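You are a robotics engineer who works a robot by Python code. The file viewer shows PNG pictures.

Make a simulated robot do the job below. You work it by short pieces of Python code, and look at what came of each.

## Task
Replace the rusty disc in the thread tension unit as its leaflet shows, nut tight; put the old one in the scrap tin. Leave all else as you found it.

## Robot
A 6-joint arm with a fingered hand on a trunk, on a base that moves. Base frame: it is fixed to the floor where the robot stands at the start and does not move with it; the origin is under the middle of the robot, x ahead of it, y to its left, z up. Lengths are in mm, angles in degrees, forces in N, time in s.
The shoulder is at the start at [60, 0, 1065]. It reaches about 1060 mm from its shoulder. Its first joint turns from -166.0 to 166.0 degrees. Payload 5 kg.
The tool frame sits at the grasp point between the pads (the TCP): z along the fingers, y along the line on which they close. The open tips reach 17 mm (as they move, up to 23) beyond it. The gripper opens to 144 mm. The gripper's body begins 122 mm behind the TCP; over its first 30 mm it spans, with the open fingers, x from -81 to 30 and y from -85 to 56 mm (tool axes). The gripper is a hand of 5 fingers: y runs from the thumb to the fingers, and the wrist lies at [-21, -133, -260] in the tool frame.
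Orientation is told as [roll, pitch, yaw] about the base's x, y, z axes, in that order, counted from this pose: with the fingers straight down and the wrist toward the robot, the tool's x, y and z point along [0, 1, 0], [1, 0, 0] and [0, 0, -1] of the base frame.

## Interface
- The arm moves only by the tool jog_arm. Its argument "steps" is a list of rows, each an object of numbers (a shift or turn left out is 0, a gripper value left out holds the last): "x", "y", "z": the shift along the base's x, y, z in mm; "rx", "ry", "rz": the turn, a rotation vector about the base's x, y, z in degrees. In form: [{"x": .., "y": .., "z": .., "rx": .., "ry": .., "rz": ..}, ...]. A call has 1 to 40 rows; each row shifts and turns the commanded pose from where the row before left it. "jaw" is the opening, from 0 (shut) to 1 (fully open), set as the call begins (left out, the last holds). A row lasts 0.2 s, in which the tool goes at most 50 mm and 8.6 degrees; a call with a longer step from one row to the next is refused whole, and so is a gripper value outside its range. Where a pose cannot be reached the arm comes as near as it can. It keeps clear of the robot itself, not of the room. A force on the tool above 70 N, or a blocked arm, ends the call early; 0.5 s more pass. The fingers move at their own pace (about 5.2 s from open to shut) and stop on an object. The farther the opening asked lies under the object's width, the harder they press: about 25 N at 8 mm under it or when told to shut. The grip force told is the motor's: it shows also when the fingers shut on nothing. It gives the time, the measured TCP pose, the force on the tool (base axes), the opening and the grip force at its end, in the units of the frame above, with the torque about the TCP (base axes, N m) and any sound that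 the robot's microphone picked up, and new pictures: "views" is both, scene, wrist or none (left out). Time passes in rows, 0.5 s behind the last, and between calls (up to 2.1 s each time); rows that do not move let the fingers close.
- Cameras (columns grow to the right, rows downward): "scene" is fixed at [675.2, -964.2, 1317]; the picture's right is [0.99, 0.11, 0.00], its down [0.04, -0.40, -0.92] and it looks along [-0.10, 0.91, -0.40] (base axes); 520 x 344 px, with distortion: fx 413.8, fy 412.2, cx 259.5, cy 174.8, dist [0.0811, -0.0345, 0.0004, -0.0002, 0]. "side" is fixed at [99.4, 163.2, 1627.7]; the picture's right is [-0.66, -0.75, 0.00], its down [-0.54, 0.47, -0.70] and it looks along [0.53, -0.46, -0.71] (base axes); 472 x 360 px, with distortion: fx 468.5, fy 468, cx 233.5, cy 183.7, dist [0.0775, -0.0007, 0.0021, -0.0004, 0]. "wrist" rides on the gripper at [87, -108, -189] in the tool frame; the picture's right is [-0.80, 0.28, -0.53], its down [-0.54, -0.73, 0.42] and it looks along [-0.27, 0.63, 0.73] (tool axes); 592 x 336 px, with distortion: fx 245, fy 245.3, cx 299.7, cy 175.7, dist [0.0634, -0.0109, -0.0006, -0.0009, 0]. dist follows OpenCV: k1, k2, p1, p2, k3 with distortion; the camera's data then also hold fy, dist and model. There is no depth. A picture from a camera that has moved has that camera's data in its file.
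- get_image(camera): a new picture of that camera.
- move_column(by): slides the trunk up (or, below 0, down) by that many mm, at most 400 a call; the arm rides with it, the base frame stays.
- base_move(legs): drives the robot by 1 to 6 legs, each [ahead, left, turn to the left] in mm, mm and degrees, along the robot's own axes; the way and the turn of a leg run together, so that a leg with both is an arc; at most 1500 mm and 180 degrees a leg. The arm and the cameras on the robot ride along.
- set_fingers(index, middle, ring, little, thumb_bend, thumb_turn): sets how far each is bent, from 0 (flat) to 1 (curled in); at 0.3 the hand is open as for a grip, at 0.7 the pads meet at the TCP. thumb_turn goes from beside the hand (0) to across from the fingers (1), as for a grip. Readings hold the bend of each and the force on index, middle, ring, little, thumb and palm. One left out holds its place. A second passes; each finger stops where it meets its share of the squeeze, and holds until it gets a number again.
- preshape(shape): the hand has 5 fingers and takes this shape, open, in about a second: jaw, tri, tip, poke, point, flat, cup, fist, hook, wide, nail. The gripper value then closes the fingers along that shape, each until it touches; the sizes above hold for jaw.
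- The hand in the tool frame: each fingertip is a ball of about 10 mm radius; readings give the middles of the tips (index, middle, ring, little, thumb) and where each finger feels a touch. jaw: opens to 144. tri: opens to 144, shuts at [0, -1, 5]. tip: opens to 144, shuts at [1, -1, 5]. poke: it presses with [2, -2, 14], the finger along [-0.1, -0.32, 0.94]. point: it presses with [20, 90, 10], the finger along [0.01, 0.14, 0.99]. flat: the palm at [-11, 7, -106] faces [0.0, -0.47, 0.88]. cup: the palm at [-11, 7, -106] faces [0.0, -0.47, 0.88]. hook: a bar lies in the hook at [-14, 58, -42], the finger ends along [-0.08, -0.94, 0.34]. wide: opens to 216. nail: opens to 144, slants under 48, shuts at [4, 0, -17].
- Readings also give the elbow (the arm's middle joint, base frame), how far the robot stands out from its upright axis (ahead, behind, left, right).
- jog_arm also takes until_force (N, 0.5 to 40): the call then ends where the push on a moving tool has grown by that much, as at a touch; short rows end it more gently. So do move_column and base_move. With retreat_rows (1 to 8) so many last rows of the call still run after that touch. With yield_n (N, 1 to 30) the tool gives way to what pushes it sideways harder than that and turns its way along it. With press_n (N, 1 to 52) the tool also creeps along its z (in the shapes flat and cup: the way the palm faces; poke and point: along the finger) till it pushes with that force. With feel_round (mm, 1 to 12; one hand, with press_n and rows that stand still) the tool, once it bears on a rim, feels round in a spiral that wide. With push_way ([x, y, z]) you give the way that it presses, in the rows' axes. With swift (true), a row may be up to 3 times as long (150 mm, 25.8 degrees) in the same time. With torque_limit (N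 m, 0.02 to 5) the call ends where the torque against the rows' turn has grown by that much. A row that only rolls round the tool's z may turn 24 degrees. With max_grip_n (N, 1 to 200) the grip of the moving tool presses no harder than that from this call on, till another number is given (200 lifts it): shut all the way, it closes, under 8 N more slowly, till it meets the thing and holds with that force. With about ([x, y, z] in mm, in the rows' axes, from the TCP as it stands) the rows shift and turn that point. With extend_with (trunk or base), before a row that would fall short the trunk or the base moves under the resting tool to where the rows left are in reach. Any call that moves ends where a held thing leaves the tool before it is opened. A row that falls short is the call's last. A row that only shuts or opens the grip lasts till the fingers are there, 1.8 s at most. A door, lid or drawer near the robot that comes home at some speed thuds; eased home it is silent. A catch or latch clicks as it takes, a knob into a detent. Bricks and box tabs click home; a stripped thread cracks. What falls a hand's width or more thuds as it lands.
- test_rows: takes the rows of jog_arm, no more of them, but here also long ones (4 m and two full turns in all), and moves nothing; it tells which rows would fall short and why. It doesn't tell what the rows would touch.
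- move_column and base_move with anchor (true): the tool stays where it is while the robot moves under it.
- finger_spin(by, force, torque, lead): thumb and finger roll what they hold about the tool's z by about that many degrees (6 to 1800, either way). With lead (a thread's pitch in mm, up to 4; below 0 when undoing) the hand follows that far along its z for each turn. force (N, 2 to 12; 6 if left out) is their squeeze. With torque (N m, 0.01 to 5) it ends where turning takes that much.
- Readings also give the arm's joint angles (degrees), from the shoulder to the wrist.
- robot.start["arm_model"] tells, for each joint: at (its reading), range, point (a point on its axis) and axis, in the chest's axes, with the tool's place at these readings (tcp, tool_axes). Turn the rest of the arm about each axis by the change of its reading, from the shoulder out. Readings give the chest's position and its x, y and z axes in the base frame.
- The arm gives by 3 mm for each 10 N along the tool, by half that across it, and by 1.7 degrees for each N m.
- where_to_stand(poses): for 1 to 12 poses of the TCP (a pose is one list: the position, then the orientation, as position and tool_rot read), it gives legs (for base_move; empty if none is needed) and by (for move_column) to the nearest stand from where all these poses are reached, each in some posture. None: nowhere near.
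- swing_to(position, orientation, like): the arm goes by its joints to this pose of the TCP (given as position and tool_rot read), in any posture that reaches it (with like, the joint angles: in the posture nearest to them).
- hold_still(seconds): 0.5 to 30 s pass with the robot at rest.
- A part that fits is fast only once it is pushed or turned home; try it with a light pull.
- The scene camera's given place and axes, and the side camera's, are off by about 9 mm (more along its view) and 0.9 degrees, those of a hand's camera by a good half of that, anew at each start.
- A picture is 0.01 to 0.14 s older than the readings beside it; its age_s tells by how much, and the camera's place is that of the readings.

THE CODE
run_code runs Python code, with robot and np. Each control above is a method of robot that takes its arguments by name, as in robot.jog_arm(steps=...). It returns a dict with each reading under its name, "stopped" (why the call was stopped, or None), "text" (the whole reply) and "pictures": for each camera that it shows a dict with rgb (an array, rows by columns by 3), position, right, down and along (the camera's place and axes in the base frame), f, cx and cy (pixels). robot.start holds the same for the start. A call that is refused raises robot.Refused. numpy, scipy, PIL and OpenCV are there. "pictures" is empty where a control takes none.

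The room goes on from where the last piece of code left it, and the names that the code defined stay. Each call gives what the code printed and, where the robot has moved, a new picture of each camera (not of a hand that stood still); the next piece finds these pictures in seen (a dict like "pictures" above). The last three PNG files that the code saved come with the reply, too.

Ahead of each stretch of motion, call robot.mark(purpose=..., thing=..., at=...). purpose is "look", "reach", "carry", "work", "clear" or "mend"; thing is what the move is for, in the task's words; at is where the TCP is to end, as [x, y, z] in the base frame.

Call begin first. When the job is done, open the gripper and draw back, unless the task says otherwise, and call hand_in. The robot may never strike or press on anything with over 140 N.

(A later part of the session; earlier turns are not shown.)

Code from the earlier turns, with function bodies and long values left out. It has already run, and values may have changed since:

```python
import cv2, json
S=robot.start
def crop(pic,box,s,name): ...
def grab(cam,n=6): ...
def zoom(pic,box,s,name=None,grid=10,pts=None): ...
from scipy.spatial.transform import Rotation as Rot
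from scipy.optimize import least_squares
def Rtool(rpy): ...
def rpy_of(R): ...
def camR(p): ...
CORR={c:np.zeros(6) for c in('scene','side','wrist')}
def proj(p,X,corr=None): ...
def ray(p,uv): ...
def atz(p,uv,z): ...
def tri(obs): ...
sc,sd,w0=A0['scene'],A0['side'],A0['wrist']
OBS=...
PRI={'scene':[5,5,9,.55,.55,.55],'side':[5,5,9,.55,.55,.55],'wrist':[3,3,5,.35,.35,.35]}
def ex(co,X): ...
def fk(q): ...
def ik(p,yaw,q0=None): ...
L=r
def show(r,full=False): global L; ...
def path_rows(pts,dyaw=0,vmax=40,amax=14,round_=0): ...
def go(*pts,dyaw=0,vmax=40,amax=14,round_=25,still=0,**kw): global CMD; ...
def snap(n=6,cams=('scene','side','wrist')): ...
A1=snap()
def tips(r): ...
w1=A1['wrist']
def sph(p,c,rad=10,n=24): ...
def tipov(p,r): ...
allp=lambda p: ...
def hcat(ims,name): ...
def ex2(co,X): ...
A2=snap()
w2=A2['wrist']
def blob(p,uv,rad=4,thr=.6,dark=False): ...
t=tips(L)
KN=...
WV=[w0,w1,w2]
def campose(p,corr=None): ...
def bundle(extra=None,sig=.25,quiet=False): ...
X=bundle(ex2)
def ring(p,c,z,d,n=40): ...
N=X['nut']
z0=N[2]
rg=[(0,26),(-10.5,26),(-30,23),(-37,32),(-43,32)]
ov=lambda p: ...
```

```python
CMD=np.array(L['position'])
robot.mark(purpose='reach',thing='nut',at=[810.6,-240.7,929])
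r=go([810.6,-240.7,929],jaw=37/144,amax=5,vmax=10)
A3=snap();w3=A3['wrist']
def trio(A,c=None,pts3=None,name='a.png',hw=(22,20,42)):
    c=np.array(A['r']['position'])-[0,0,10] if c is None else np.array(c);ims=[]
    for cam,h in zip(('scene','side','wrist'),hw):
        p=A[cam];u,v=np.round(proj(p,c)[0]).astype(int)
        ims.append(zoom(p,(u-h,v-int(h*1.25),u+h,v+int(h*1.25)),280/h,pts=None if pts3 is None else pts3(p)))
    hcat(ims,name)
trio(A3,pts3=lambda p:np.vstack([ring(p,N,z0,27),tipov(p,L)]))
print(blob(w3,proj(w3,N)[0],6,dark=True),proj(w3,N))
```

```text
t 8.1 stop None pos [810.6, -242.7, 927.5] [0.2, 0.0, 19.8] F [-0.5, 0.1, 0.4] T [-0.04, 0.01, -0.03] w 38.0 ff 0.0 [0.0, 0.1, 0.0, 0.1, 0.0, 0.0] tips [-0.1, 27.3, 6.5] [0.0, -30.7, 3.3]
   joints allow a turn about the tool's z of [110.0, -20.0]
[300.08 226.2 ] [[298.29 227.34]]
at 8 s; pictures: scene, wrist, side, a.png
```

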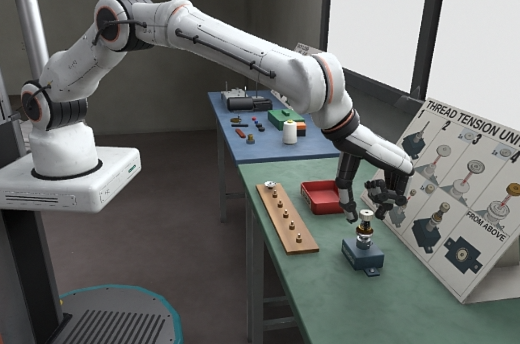

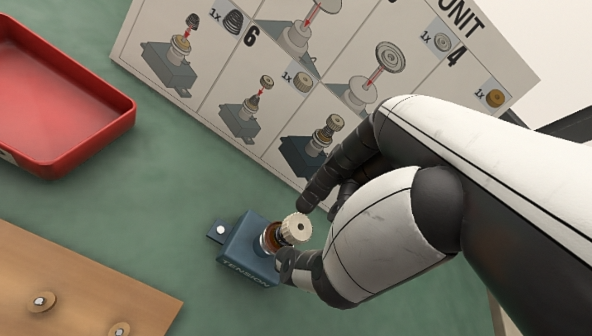

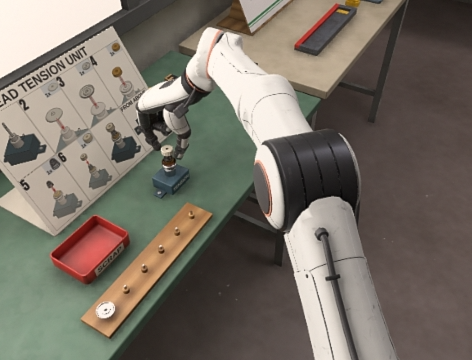

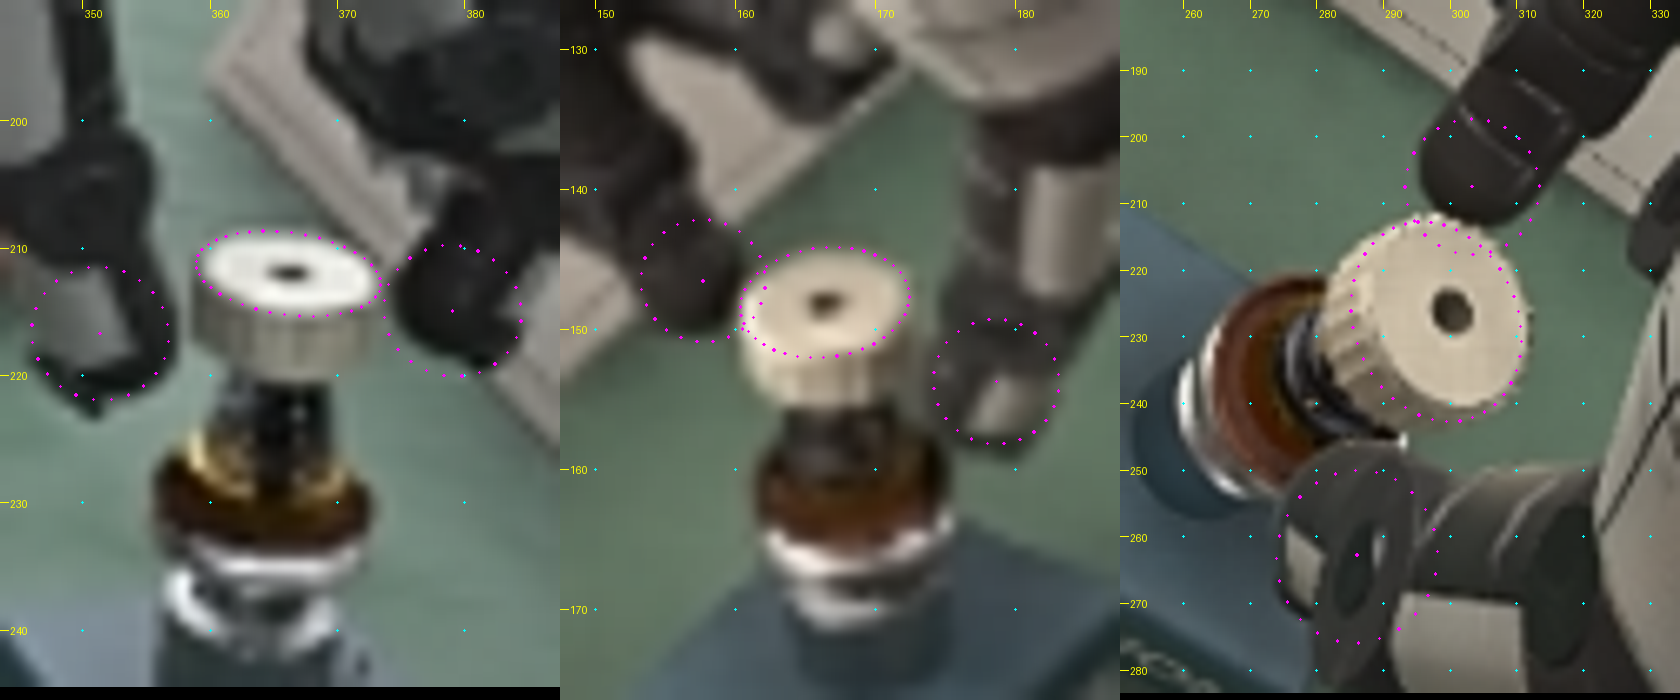

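```python
from scipy.ndimage import map_coordinates, gaussian_filter
def gray(p):
    if 'g' not in p: p['g']=gaussian_filter(p['f64'].mean(2),.6)
    return p['g']
def samp(p,uv): return map_coordinates(gray(p),[uv[:,1],uv[:,0]],order=1,mode='nearest')
Lb=tri([(sc,(360,196.5)),(sd,(54,235)),(w2,(112,74))]);Rb=tri([(sc,(462,303)),(sd,(173,131))]);Rt_=tri([(sd,(112,25.5)),(w2,(511,96.5)),(w1,(468,76))])
e1=(Rb-Lb)/np.linalg.norm(Rb-Lb);e2=Rt_-Rb;e2-=e1*(e2@e1);e2/=np.linalg.norm(e2);nL=np.cross(e1,e2);print(Lb,Rb,Rt_)
def onplane(p,uv,P0,n):
    C,d=ray(p,uv);return C+d*((P0-C)@n)/(d@n)
HAND=np.zeros((336,592),np.uint8);cv2.fillPoly(HAND,[np.array([(262,200),(290,185),(325,135),(372,95),(420,85),(592,135),(592,336),(300,336),(262,290)])],1)
PATCH={}
def mkpatch(name,p,P0,a,b,h,n=21):
    g=np.linspace(-h,h,n);off=(g[:,None,None]*a+g[None,:,None]*b).reshape(-1,3)
    PATCH[name]=(off,samp(p,proj(p,P0+off)))
def match(name,p,P0,rng=5,minc=.88):
    off,T=PATCH[name];C,R=campose(p);Y=(P0-C)@R
    if Y[2]<=0 or np.hypot(*Y[:2])/Y[2]>1.5: return None
    uv=proj(p,P0+off);H,W=p['rgb'].shape[:2]
    if uv.min()<2 or uv[:,0].max()>W-3 or uv[:,1].max()>H-3: return None
    if p['cam']=='wrist' and HAND[uv[:,1].astype(int),uv[:,0].astype(int)].any(): return None
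    Tn=(T-T.mean())/T.std()
    def f(d):
        v=samp(p,uv+d);return (v-v.mean())/(v.std()+1e-6)-Tn
    ds=[np.array([i,j],float) for i in range(-rng,rng+1) for j in range(-rng,rng+1)]
    d=min(ds,key=lambda d:(f(d)**2).sum());s=least_squares(lambda x:f(x-10),d+10,diff_step=.01)
    c=1-(s.fun**2).mean()/2
    return proj(p,P0)[0]+s.x-10 if c>minc else None
m=np.zeros((336,592),np.uint8);cv2.fillPoly(m,[np.array([(120,72),(150,12),(400,12),(490,92),(420,80),(365,90),(285,178)])],255)
cs=cv2.goodFeaturesToTrack(gray(w2).astype(np.float32),14,.02,30,mask=m,blockSize=9)[:,0]
w3['id']='v3';WV.append(w3)
for i,c in enumerate(cs):
    P0=onplane(w2,c,Lb,nL);n='L%d'%i;mkpatch(n,w2,P0,e1,e2,14)
    o=[(w2,tuple(c),.15)]
    for p in(w0,w1,w3,sc,sd):
        uv=match(n,p,P0,minc=.8)
        if uv is not None:o.append((p,tuple(uv),.15 if p is w3 else .3))
    if len(o)>=3:OBS[n]=o
    else: del PATCH[n]
EX,EY,EZ=np.eye(3)
mkpatch('B1',w2,atz(w2,(179.5,302.4),X['B1'][2]),EX,EY,9)
mkpatch('sL',w2,atz(w2,(214.2,234.7),X['sL'][2]),EX,EY,8)
mkpatch('U1',w2,atz(w2,(216.7,257.9),X['U1'][2]),EX,EY,5)
for n in('B1','sL','U1'):
    uv=match(n,w3,X[n]);print(n,uv)
    if uv is not None: OBS[n].append((w3,tuple(uv),.2))
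for n in('p1','p2'): OBS[n].append((w3,tuple(blob(w3,proj(w3,X[n])[0],7))))
OBS['nut'].append((w3,(300.2,226.2)))
_PV=[.9,.9,.9,.12,.12,.12]
class PD(dict):
    def __setitem__(s,k,v): dict.__setitem__(s,k,_PV if k[0]=='v' else v)
PRI=PD(PRI)
# fingertips in the fixed cameras carry the pose noise, so weigh them less
KN=[(p,x,uv,s*1.6) for p,x,uv,s in KN]
X=bundle(ex2)
def tcp_of(p,r):
    # true TCP: reading moved by this view's own correction
    d=CORR[p['id']];R=camR(p);dR=Rot.from_rotvec(R@np.radians(d[3:])).as_matrix()
    return p['position']+R@d[:3]+dR@(np.array(r['position'])-p['position']), rpy_of(dR@Rtool(r['tool_rot']))
for p,r_ in((w0,S),(w1,A1['r']),(w2,A2['r']),(w3,A3['r'])): print(r_['position'],*tcp_of(p,r_), Rtool(r_['tool_rot']).T@(p['position']-r_['position']))
```

```text
[839.83  44.22 824.86] [ 964.31 -355.46  824.15] [1102.36 -310.45 1085.42]
B1 [183.86 301.74]
sL [220.2  229.11]
U1 [223.67 253.58]
cost 23.5298605654328
scene [ 6.36  5.32 -2.4   0.46  0.15 -0.21]
side [-3.5  -0.4   1.47  0.07 -0.52  0.13]
wrist [-0.66  1.11  6.12 -0.23  0.16 -0.03]
v0 [-0.02  0.15  0.2  -0.    0.03 -0.04]
v1 [-0.21 -0.27 -0.65  0.04 -0.04 -0.01]
v2 [ 1.17 -0.2   0.16  0.02  0.03 -0.  ]
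v3 [-0.91  0.42  0.42 -0.09 -0.01  0.05]
p1 [ 683.11 -205.11  850.09] [0.71 0.68 0.86] [[0.1, -0.0], [-0.0, 0.1], [0.1, -0.0], [-0.1, 0.1], [0.1, 0.1], [0.0, -0.1]]
p2 [ 666.41 -153.04  850.08] [0.74 0.71 0.87] [[-0.3, 0.1], [-0.0, -0.1], [-0.1, 0.0], [-0.1, -0.1], [-0.0, -0.1], [-0.0, 0.1]]
p3 [ 649.64 -100.92  850.08] [0.79 0.77 0.88] [[-0.1, 0.1], [-0.0, -0.1], [0.0, -0.1], [0.1, 0.0]]
p4 [632.85 -48.78 850.08] [0.86 0.85 0.88] [[-0.0, 0.2], [0.0, -0.1], [-0.1, -0.0], [-0.1, -0.1]]
p5 [616.04   3.38 850.07] [0.95 0.95 0.89] [[-0.1, -0.0], [-0.0, -0.2], [-0.1, 0.1], [0.0, 0.0]]
nut [ 810.16 -240.51  930.1 ] [0.72 0.67 0.85] [[-0.0, 0.0], [-0.1, -0.1], [-0.1, 0.0], [0.1, 0.0], [-0.0, 0.0], [-0.1, 0.0]]
B1 [ 726.13 -225.08  831.26] [0.74 0.69 0.91] [[0.3, -0.2], [0.0, 0.1], [0.1, -0.1], [0.0, 0.2], [0.1, -0.1], [-0.1, 0.1]]
B2 [ 660.28 -246.67  831.33] [0.76 0.73 0.91] [[0.2, -0.1], [0.0, 0.1], [0.0, 0.3], [0.0, -0.0]]
B3 [556.27  74.46 831.3 ] [1.13 1.17 0.95] [[-0.2, 0.0], [-0.1, 0.1], [0.2, -0.0]]
B4 [623.33  96.08 831.22] [1.25 1.2  0.95] [[0.1, -0.1], [0.1, 0.0]]
sL [ 796.19 -195.64  828.53] [0.81 0.71 1.05] [[0.1, -0.1], [0.2, 0.1], [0.0, 0.0], [-0.1, -0.0], [-0.0, -0.0]]
sR [ 824.56 -285.03  828.57] [0.91 0.97 1.04] [[-0.1, 0.2], [0.0, -0.3]]
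U1 [ 772.98 -216.8   852.61] [0.73 0.68 0.89] [[0.0, -0.1], [0.2, 0.0], [-0.3, -0.1], [0.1, 0.0], [-0.0, -0.0], [0.0, -0.0]]
U2 [ 793.15 -281.06  852.63] [0.76 0.73 0.89] [[0.0, -0.1], [-0.6, 0.3], [0.1, 0.2], [0.1, 0.1]]
L0 [1048.94 -170.6  1067.18] [1.24 1.05 1.09] [[-0.0, 0.0], [0.0, -0.0], [-0.0, -0.0], [-0.1, -0.1]]
L1 [1020.03 -128.09 1041.15] [1.22 1.01 1.07] [[-0.0, 0.0], [0.0, -0.0], [0.0, -0.0], [-0.0, -0.0]]
L2 [928.11 -51.37 928.06] [1.12 0.96 1.08] [[-0.0, -0.0], [0.0, -0.1], [0.0, 0.0], [0.0, -0.1], [0.0, 0.0]]
L3 [1050.22 -225.22 1042.  ] [1.82 1.04 1.12] [[-0.0, 0.0], [-0.0, -0.0], [0.0, -0.0], [0.0, -0.1]]
L4 [946.09 -28.71 969.78] [1.17 1.02 1.08] [[0.0, 0.0], [0.0, -0.0], [0.1, -0.1], [0.1, 0.1]]
L5 [914.31 -11.44 925.77] [1.14 1.03 1.1 ] [[-0.0, -0.0], [0.0, 0.0], [0.1, -0.0], [0.1, 0.0]]
L6 [ 925.31 -157.75  868.33] [1.03 0.83 1.09] [[-0.0, 0.0], [-0.2, -0.1], [-0.0, -0.1], [0.0, -0.0], [-0.0, 0.0], [0.1, 0.1]]
L7 [1036.41 -184.29 1039.2 ] [1.2  1.   1.06] [[0.0, -0.0], [-0.0, -0.0], [-0.0, 0.0], [-0.0, 0.0], [-0.0, -0.1]]
L8 [ 943.98 -107.51  925.32] [1.1  0.9  1.07] [[-0.0, -0.0], [0.0, -0.0], [-0.0, 0.0], [0.0, 0.0], [0.1, -0.0]]
L9 [862.56  23.48 857.98] [1.1  1.08 1.16] [[-0.0, -0.0], [0.0, 0.1], [0.0, 0.0], [0.1, -0.2], [0.1, 0.1]]
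L10 [ 967.63 -182.21  926.12] [1.07 0.88 1.06] [[0.0, -0.0], [-0.1, -0.0], [-0.1, 0.1], [0.0, -0.0]]
L11 [1007.2  -175.84  995.18] [1.15 0.94 1.04] [[0.0, 0.0], [-0.0, -0.0], [-0.0, -0.0], [-0.0, 0.1], [0.0, -0.1]]
L12 [ 965.42 -114.66  957.48] [1.13 0.91 1.05] [[-0.0, -0.0], [0.0, 0.0], [0.0, 0.0], [0.0, -0.1], [-0.0, -0.0]]
L13 [893.28 -77.68 856.74] [1.05 0.91 1.16] [[0.0, 0.0], [-0.1, -0.1], [-0.0, -0.0], [-0.0, -0.0], [0.0, 0.1]]
[298.0, -401.0, 1090.1] [ 298.06 -401.26 1089.96] [-0.05 -0.01  0.02] [  87.9 -106.6 -188.9]
[661.6, -273.0, 1000.9] [ 661.21 -272.44 1001.34] [ 0.13 -0.01 19.84] [  86.62 -107.74 -186.75]
[809.4, -241.0, 956.8] [ 810.36 -241.63  957.48] [ 0.18  0.07 19.8 ] [  87.9  -108.36 -185.71]
[810.6, -242.7, 927.5] [ 809.91 -242.66  926.39] [ 0.21  0.06 19.72] [  87.96 -106.42 -187.79]
at 8 s; pictures: none, as the robot has not moved
```

```python
CAMT=np.array([87.3,-107.6,-188.3])
def locate(p,extra=(),add=False,verbose=True):
    p.pop('id',None);ob=[]
    for n in PATCH:
        uv=match(n,p,X[n],rng=4)
        if uv is not None: ob.append((n,uv,.15 if n[0]=='L' else .2))
    for n in extra:
        uv=proj(p,X[n])[0]
        if 8<uv[0]<584 and 8<uv[1]<329: ob.append((n,blob(p,uv,6),.25))
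    P_=np.array([X[o[0]] for o in ob]);UV=np.array([o[1] for o in ob]);sg=np.array([o[2] for o in ob])[:,None]
    p['id']='tmp'
    def f(d): return np.r_[d/_PV,((proj(p,P_,{'wrist':CORR['wrist'],'tmp':d})-UV)/sg).ravel()]
    s=least_squares(f,np.zeros(6),loss='soft_l1',f_scale=2);d=s.x
    p['own']=d;p.pop('id');p['ob']=ob
    T=tcp_cam(p)
    if verbose: print('located',T,'n',len(ob),'rms',np.sqrt((s.fun[6:]**2).mean()).round(2),'d',d,'sd',np.sqrt(np.diag(np.linalg.inv(s.jac.T@s.jac)))[:3])
    if add:
        p['id']='v%d'%len(WV);WV.append(p);CORR[p['id']]=d.copy();del p['own']
        for n,uv,s_ in ob: OBS[n].append((p,tuple(uv),s_))
    return T
def campose(p,corr=None):
    co=corr or CORR; d=co[p['cam']]; R=p.setdefault('R',None)
    if R is None: R=p['R']=camR(p)
    if p.get('id') in co: d=d+co[p['id']]
    elif 'own' in p: d=d+p['own']
    return p['position']+R@d[:3], R@Rot.from_rotvec(np.radians(d[3:])).as_matrix()
RCT=Rot.from_matrix([Rtool(r_['tool_rot']).T@camR(p) for p,r_ in((w0,S),(w1,A1['r']),(w2,A2['r']),(w3,A3['r']))]).mean().as_matrix()
def tcp_cam(p):
    d=CORR[p['id']] if p.get('id') in CORR else p.get('own',np.zeros(6));R=camR(p)
    return p['position']+R@d[:3]-R@Rot.from_rotvec(np.radians(d[3:])).as_matrix()@RCT.T@CAMT
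for p in WV: print(tcp_cam(p))
CMD=tcp_cam(w3)
r=go([810.5,-240.6,928.8],jaw=32/144,views='none')
robot.mark(purpose='work',thing='nut',at=[810.5,-240.6,934])
r=robot.finger_spin(by=-720,force=8,lead=-1.0);show(r,True)
A4=snap();locate(A4['wrist'])
trio(A4,pts3=lambda p:ring(p,X['nut'],X['nut'][2],27))
```

```text
[ 298.95 -400.31 1090.35]
[ 661.26 -273.25  999.79]
[ 809.48 -241.42  954.94]
[ 811.02 -241.68  926.05]
t 8.7 stop None pos [810.6, -240.3, 930.7] [0.1, 0.0, 19.8] F [-0.5, -0.1, 0.9] T [-0.03, -0.01, 0.0] w 32.3 ff 0.1 [0.0, 0.0, 0.0, 0.1, 0.1, 0.0] tips [1.2, 23.4, 5.0] [-0.2, -25.1, 4.1]
   joints allow a turn about the tool's z of [110.0, -20.0]
clock: 74.4
position: [810.8, -241.0, 930.8]
tool_rot: [-1.1, 0.4, 20.2]
contact_force: [0.7, 0.2, 1.5]
mean force: [-0.37, 0.21, 0.16]
torque: [-0.01, -0.02, 0.02]
gripper_width: 29.2
finger_force: 0.1
shape: tip
bend: [0.6, 0.95, 0.96, 0.97, 0.62, 1.0]
finger forces: [0.0, 0.1, 0.0, 0.1, 0.0, 0.0]
fingertips: [[-0.1, 26.4, 6.0], [-11.2, -5.3, -72.1], [-35.5, -10.3, -81.4], [-50.8, -11.4, -89.6], [0.4, -27.1, 4.9]]
joint angles: [25.6, 49.3, 0.0, 56.4, 16.4, 59.6, -77.5]
elbow: [323.8, -125.3, 1265.0]
trunk travel left (down, up): [-474.0, 116.0]
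robot x, y, heading: [0.4, 2.5, -0.2]
stands out: [879.0, 319.0, 319.0, 361.0]
chest position: [2.7, -1.1, 1064.6]
chest axes: [[1.0, 0.0, -0.0017], [0.0, 1.0, 0.0005], [0.0017, -0.0005, 1.0]]
fingers rolled: -360.0
strokes: 6
located [ 811.01 -241.1   929.3 ] n 12 rms 0.37 d [ 0.94  0.82  0.24  0.09 -0.01 -0.04] sd [0.3  0.44 0.17]
at 74 s; pictures: scene, wrist, side, a.png
```

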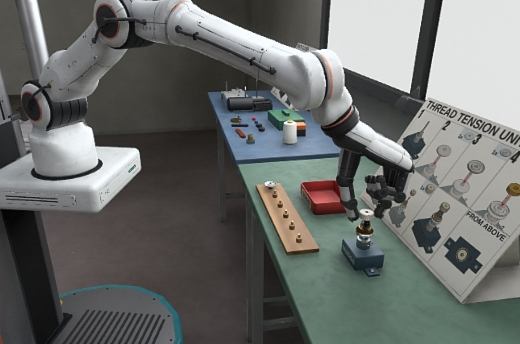

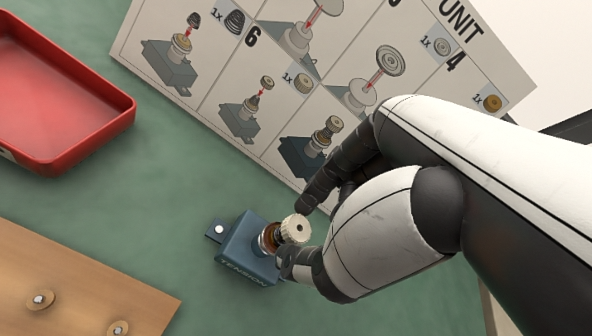

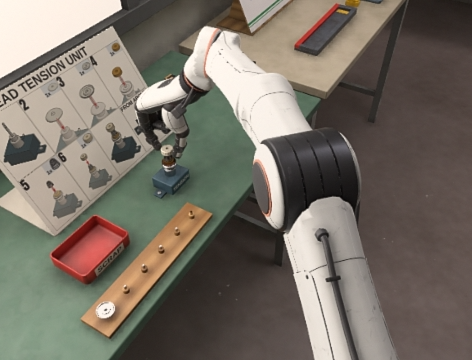

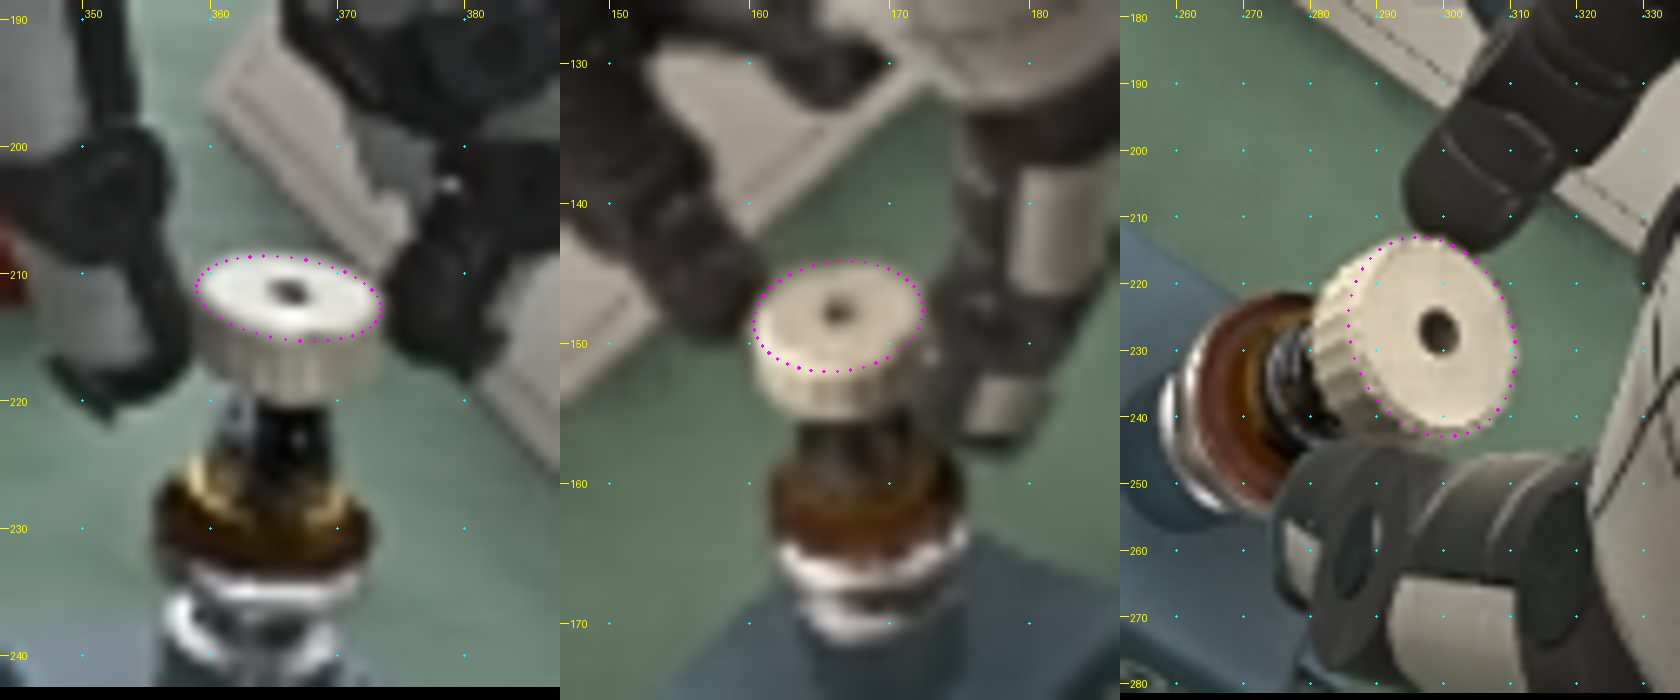

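```python
print(L['stopped'],[k for k in L])
def hole(A,c):
    ob=[(A[k],blob(A[k],proj(A[k],c)[0],rad,thr=.3,dark=True)) for k,rad in(('scene',2.6),('side',3),('wrist',6))]
    return tri(ob),[o[1] for o in ob]
for A in(A2,A3,A4): print(hole(A,X['nut']+[0,0,.5]))
hcat([zoom(A['scene'],(352,205,380,240),20) for A in(A2,A3,A4)],'a.png')
```

```text
None ['stopped', 'text', 'clock', 'position', 'tool_rot', 'contact_force', 'mean force', 'torque', 'gripper_width', 'finger_force', 'shape', 'bend', 'finger forces', 'fingertips', 'joint angles', 'elbow', 'trunk travel left (down, up)', 'robot x, y, heading', 'stands out', 'chest position', 'chest axes', 'fingers rolled', 'strokes', 'pictures']
(array([ 810.2 , -240.54,  929.83]), [array([366.22, 212.  ]), array([166.46, 148.23]), array([285.38, 233.43])])
(array([ 810.21, -240.56,  929.85]), [array([366.21, 212.  ]), array([166.44, 148.22]), array([300.21, 226.28])])
(array([ 810.28, -240.57,  930.99]), [array([366.35, 211.5 ]), array([166.41, 147.74]), array([299.2 , 227.31])])
at 74 s; pictures: a.png
```

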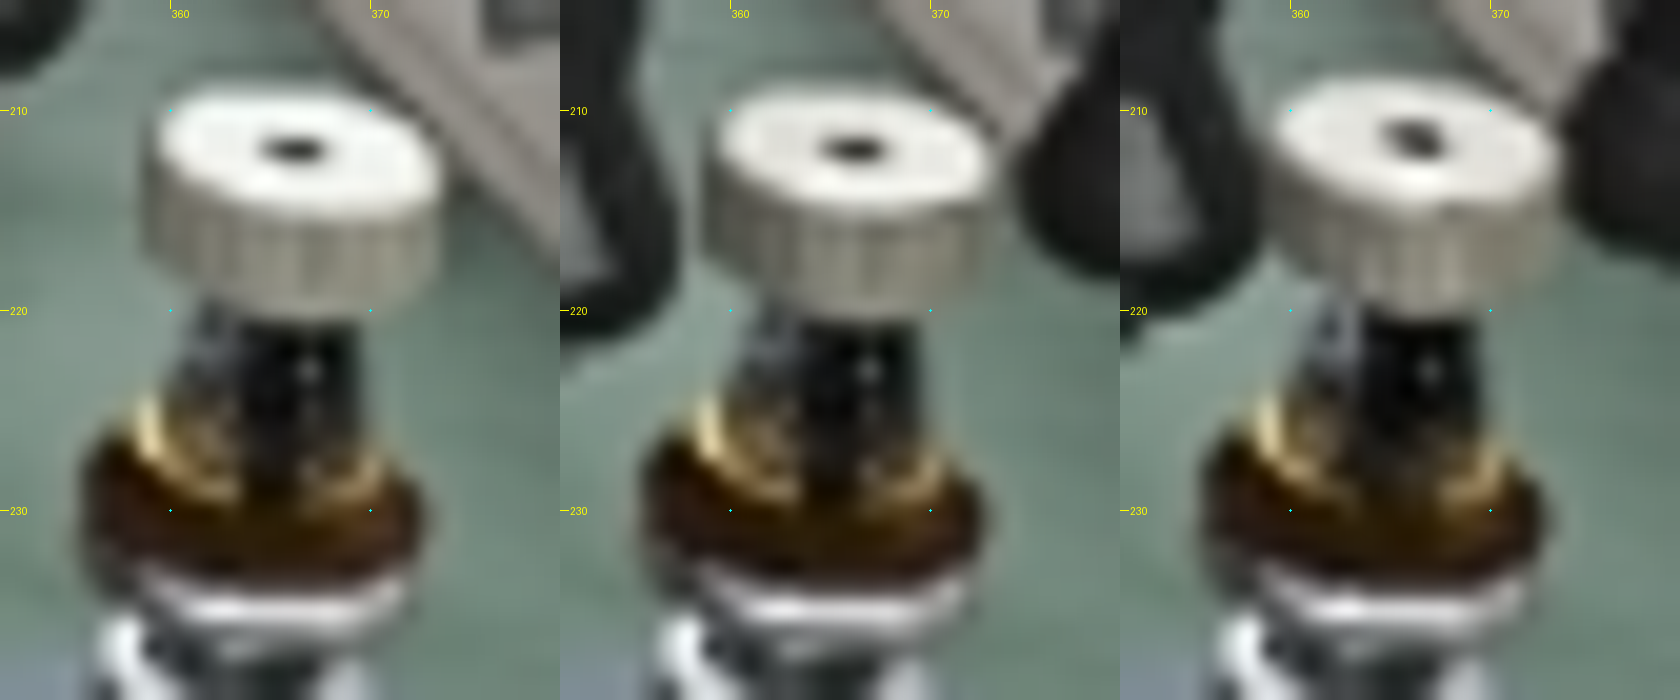

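```python
r=robot.finger_spin(by=-1800,force=6,lead=-1.1);show(r)
A5=snap();locate(A5['wrist']);print(hole(A5,X['nut']+[0,0,2]))
trio(A5,pts3=lambda p:ring(p,X['nut'],X['nut'][2],27))
```

```text
t 140.8 stop None pos [812.0, -240.1, 930.5] [-1.6, -0.4, 20.7] F [0.9, 0.1, 0.0] T [0.01, 0.02, -0.04] w 32.2 ff 0.0 [0.0, 0.0, 0.0, 0.0, 0.0, 0.1] tips [-0.1, 26.4, 6.0] [0.3, -27.3, 3.9]
   mean force [-0.28, -0.11, -0.07]
   fingers rolled -360.0
   strokes 6
located [ 811.6  -239.88  929.59] n 12 rms 0.29 d [ 0.09  0.07 -0.31  0.07  0.06 -0.  ] sd [0.29 0.42 0.16]
(array([ 810.15, -240.51,  932.  ]), [array([366.32, 211.  ]), array([166.35, 147.51]), array([300.23, 228.63])])
at 141 s; pictures: scene, wrist, side, a.png
```

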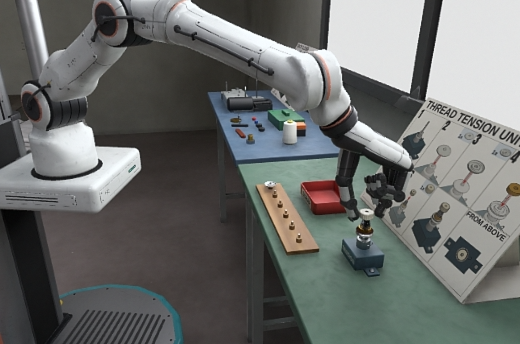

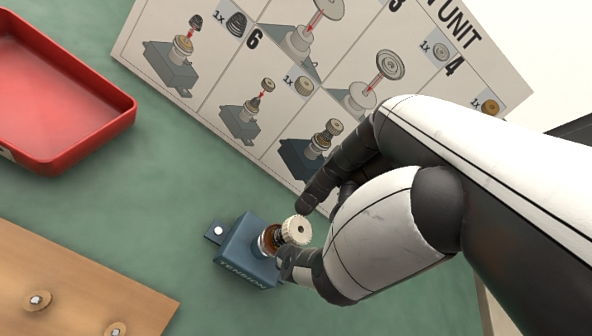

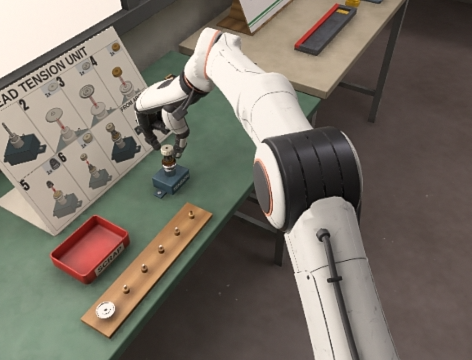

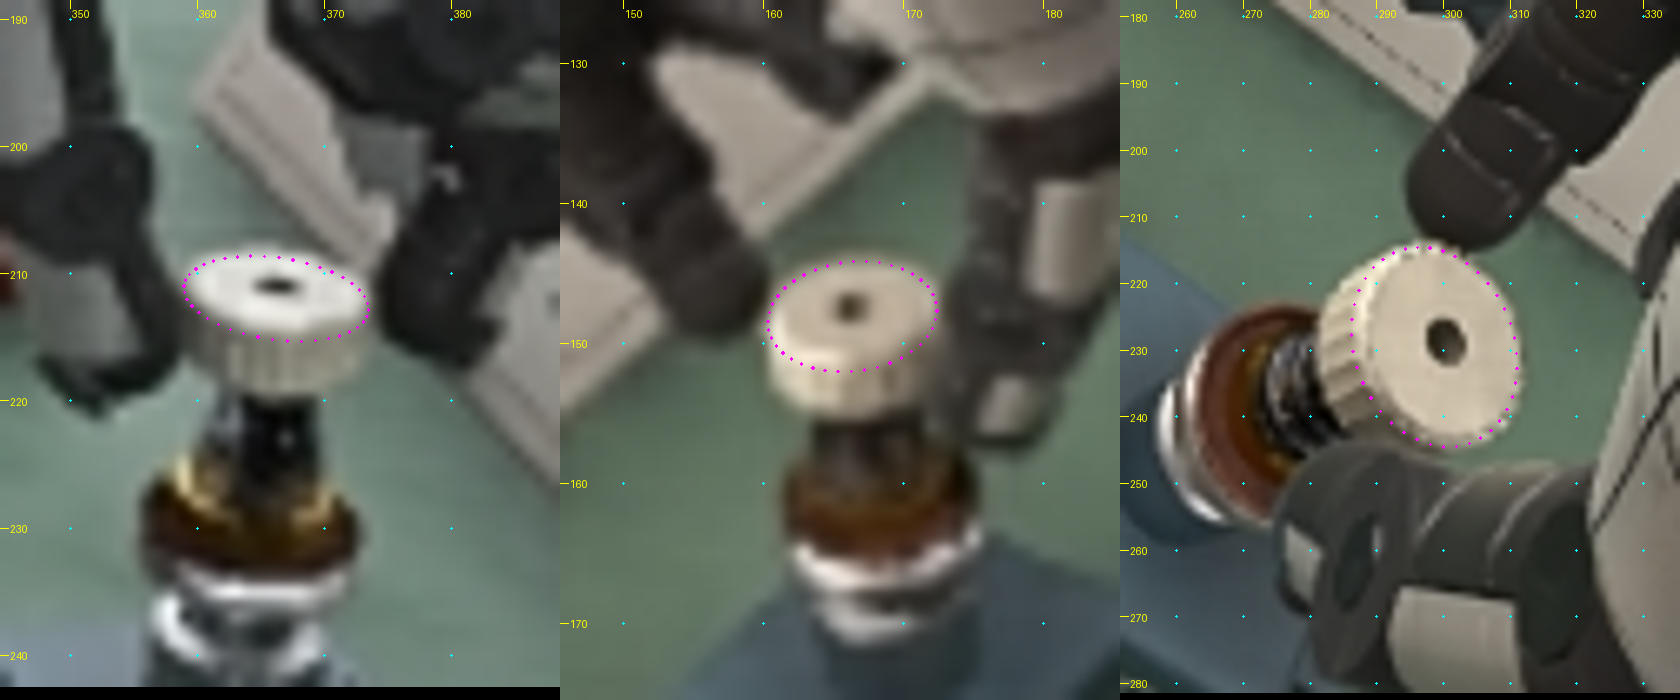

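```python
def rot_cam(p):
    d=CORR[p['id']] if p.get('id') in CORR else p.get('own',np.zeros(6))
    return camR(p)@Rot.from_rotvec(np.radians(d[3:])).as_matrix()@RCT.T
RC=Rtool([0,0,20])
def go(*pts,yaw=20,vmax=40,amax=14,round_=25,still=0,pre=0,views='none',**kw):
    global CMD,RC
    Rt=Rtool([0,0,yaw]) if yaw is not None else RC
    rv=np.degrees(Rot.from_matrix(Rt@RC.T).as_rotvec());a=np.linalg.norm(rv)+1e-9
    rows=path_rows([CMD]+list(pts),a,vmax,amax,round_)
    for q in rows:
        q['rx'],q['ry'],q['rz']=[float(v) for v in rv*q['rz']/a]
    r=robot.jog_arm(steps=[dict(x=0)]*pre+rows+[dict(x=0)]*still,views=views,**kw); CMD=np.array(pts[-1],float);RC=Rt; show(r); return r
def look(extra=(),add=False):
    global CMD,RC,A
    A=snap();CMD=locate(A['wrist'],extra,add);RC=rot_cam(A['wrist']);A['T']=CMD.copy();A['R']=RC;print('rpy',rpy_of(RC));return A
CMD=tcp_cam(A5['wrist']);RC=rot_cam(A5['wrist']);print(rpy_of(RC))
ST=np.array([810.2,-240.55])
r=go([810.5,-240.5,931.3])
r=robot.finger_spin(by=-1800,force=6,lead=-1.0);show(r)
A6=look();print(hole(A6,X['nut']+[0,0,3]))
trio(A6,pts3=lambda p:ring(p,X['nut'],X['nut'][2],27))
```

```text
[-1.57 -0.47 20.54]
t 141.4 stop None pos [811.3, -241.1, 933.0] [-0.6, -0.3, 20.1] F [-0.5, -0.1, -0.2] T [-0.02, 0.03, 0.0] w 32.2 ff 0.0 [0.0, 0.1, 0.1, 0.0, 0.0, 0.0] tips [-0.1, 26.4, 6.0] [0.3, -27.3, 3.9]
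   joints allow a turn about the tool's z of [110.0, -20.0]
t 204.2 stop None pos [812.0, -241.8, 934.5] [-1.9, 0.9, 19.9] F [0.2, -0.6, 0.0] T [0.01, 0.01, -0.01] w 29.1 ff 0.1 [0.0, 0.0, 0.0, 0.0, 0.0, 0.0] tips [0.9, 25.3, 5.4] [0.1, -26.7, 3.2]
   mean force [0.0, -0.2, -0.32]
   fingers rolled -360.0
   strokes 6
located [ 811.64 -240.77  933.72] n 12 rms 0.25 d [ 0.33  0.19 -0.37  0.    0.02  0.01] sd [0.29 0.41 0.15]
rpy [-1.92  0.86 19.8 ]
(array([ 810.32, -240.51,  932.81]), [array([366.45, 210.63]), array([166.23, 147.21]), array([297.66, 228.78])])
at 204 s; pictures: scene, wrist, side, a.png
```

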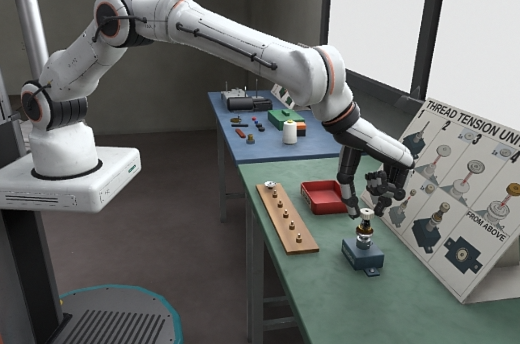

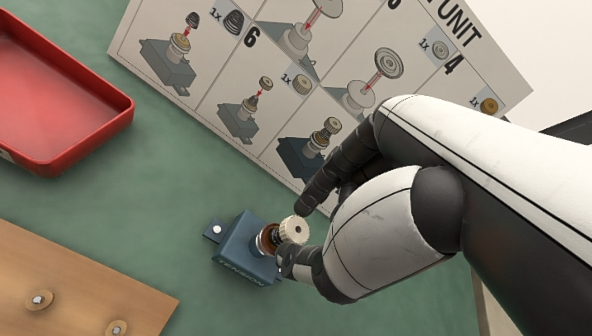

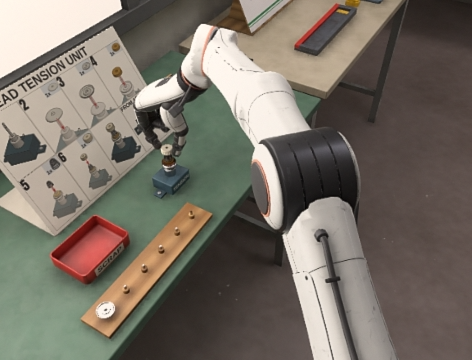

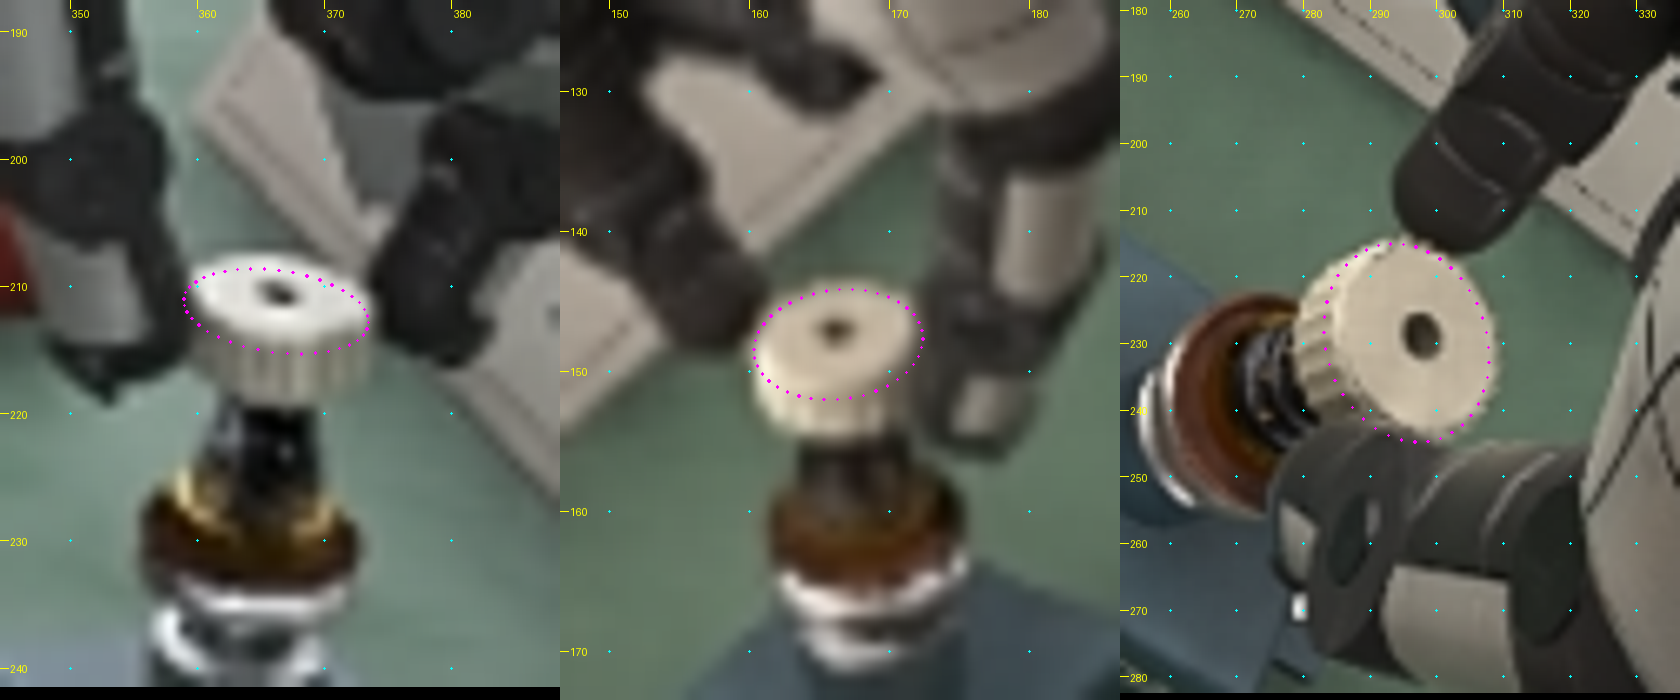

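```python
r=go([810.3,-240.4,932.3])
r=robot.finger_spin(by=-1800,force=6,lead=-1.0);show(r)
A7=look();print(hole(A7,X['nut']+[0,0,4]))
trio(A7,pts3=lambda p:ring(p,X['nut'],X['nut'][2],27))
```

```text
t 204.9 stop None pos [811.1, -241.5, 934.1] [-0.1, 0.0, 20.0] F [0.0, 1.1, -0.4] T [0.01, 0.0, -0.04] w 28.8 ff 0.0 [0.1, 0.0, 0.0, 0.1, 0.2, 0.0] tips [0.0, 24.8, 5.9] [0.1, -26.7, 3.2]
   joints allow a turn about the tool's z of [110.0, -20.0]
t 267.8 stop None pos [809.7, -241.1, 934.0] [-0.9, 0.7, 20.5] F [0.3, 0.8, -0.1] T [-0.03, 0.02, 0.01] w 28.0 ff 0.1 [0.0, 0.1, 0.0, 0.0, 0.1, 0.1] tips [0.0, 24.8, 5.9] [-0.1, -27.3, 4.6]
   mean force [-0.09, -0.05, -0.3]
   fingers rolled -360.0
   strokes 6
located [ 810.3  -240.81  933.06] n 12 rms 0.31 d [ 0.71  0.48  0.88 -0.    0.01 -0.  ] sd [0.3  0.42 0.16]
rpy [-0.93  0.66 20.44]
(array([ 810.15, -240.27,  933.97]), [array([366.46, 210.02]), array([166.11, 146.85]), array([299.08, 227.36])])
at 268 s; pictures: scene, wrist, side, a.png
```

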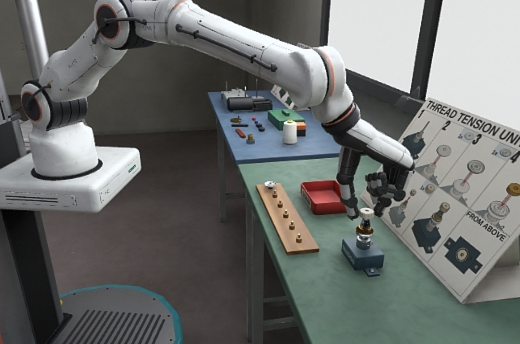

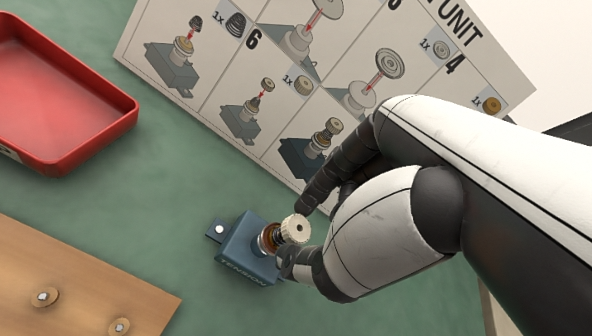

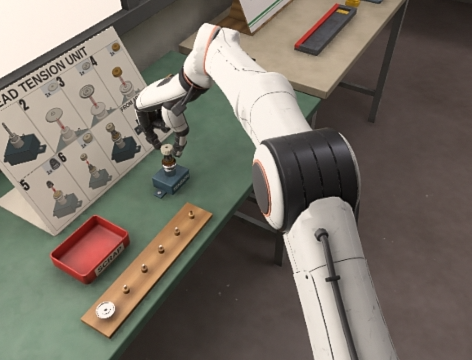

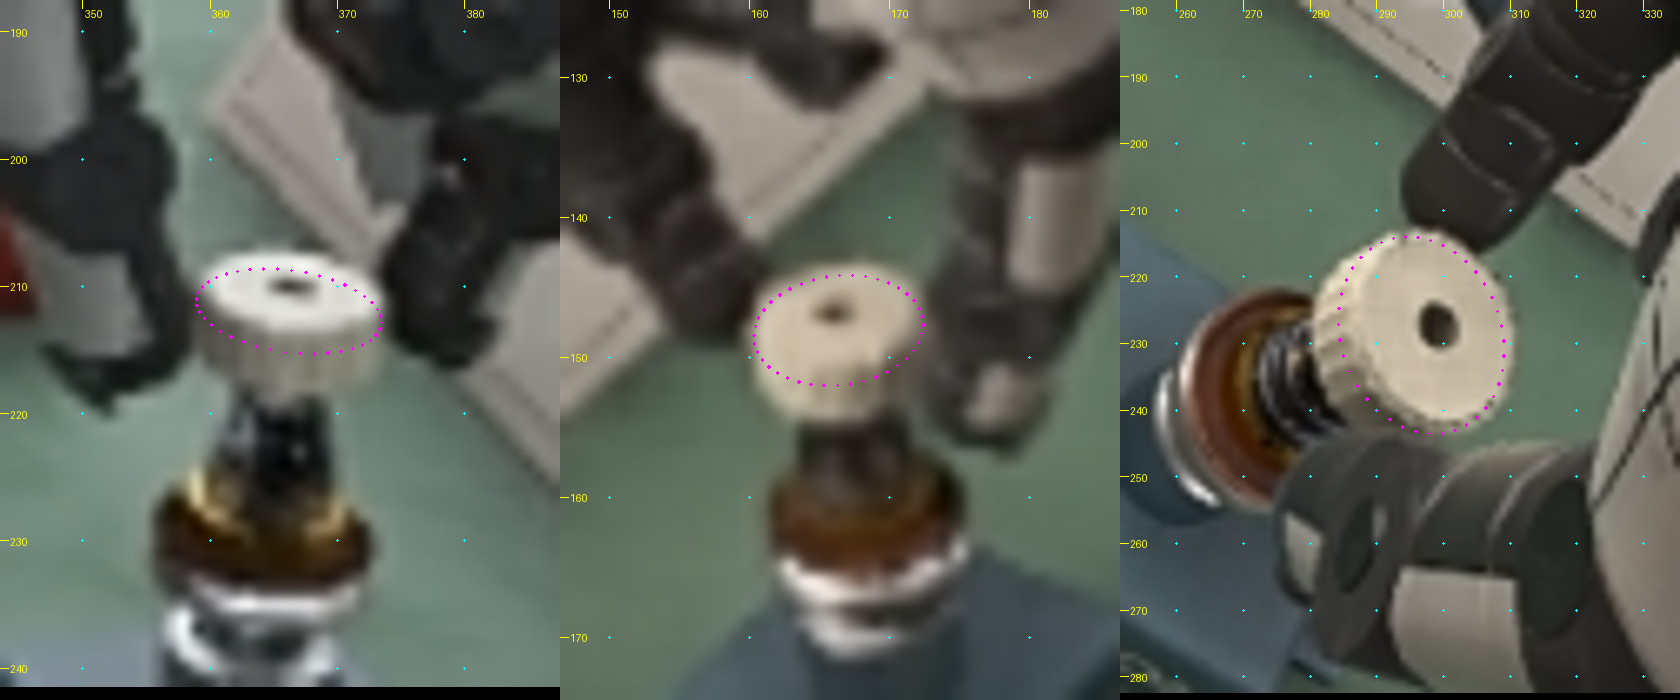

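```python
r=robot.finger_spin(by=-1800,force=6,lead=-1.0);show(r)
A8=look();print(hole(A8,X['nut']+[0,0,CMD[2]-929]))
trio(A8,pts3=lambda p:ring(p,X['nut'],X['nut'][2],27))
```

```text
t 288.8 stop it has come off its thread and is still held pos [812.3, -242.7, 939.6] [-1.1, 0.6, 20.8] F [-0.5, 0.3, -0.2] T [0.0, -0.03, 0.05] w 20.8 ff 6.3 [6.1, 0.0, 0.0, 0.1, 6.1, 0.0] tips [0.6, 20.7, 6.0] [-0.3, -22.2, 3.8]
   touch [[-0.9, 13.3, 6.3], None, None, None, [1.1, -12.6, 5.2]]
   fingers rolled -120.0
   strokes 2
located [ 811.09 -242.    938.47] n 12 rms 0.16 d [ 0.76 -0.47  0.14  0.03  0.09  0.09] sd [0.31 0.42 0.15]
rpy [-1.06  0.63 20.62]
(array([ 810.68, -241.13,  939.42]), [array([366.96, 207.82]), array([166.  , 144.71]), array([298.9 , 227.05])])
at 289 s; pictures: scene, wrist, side, a.png
```

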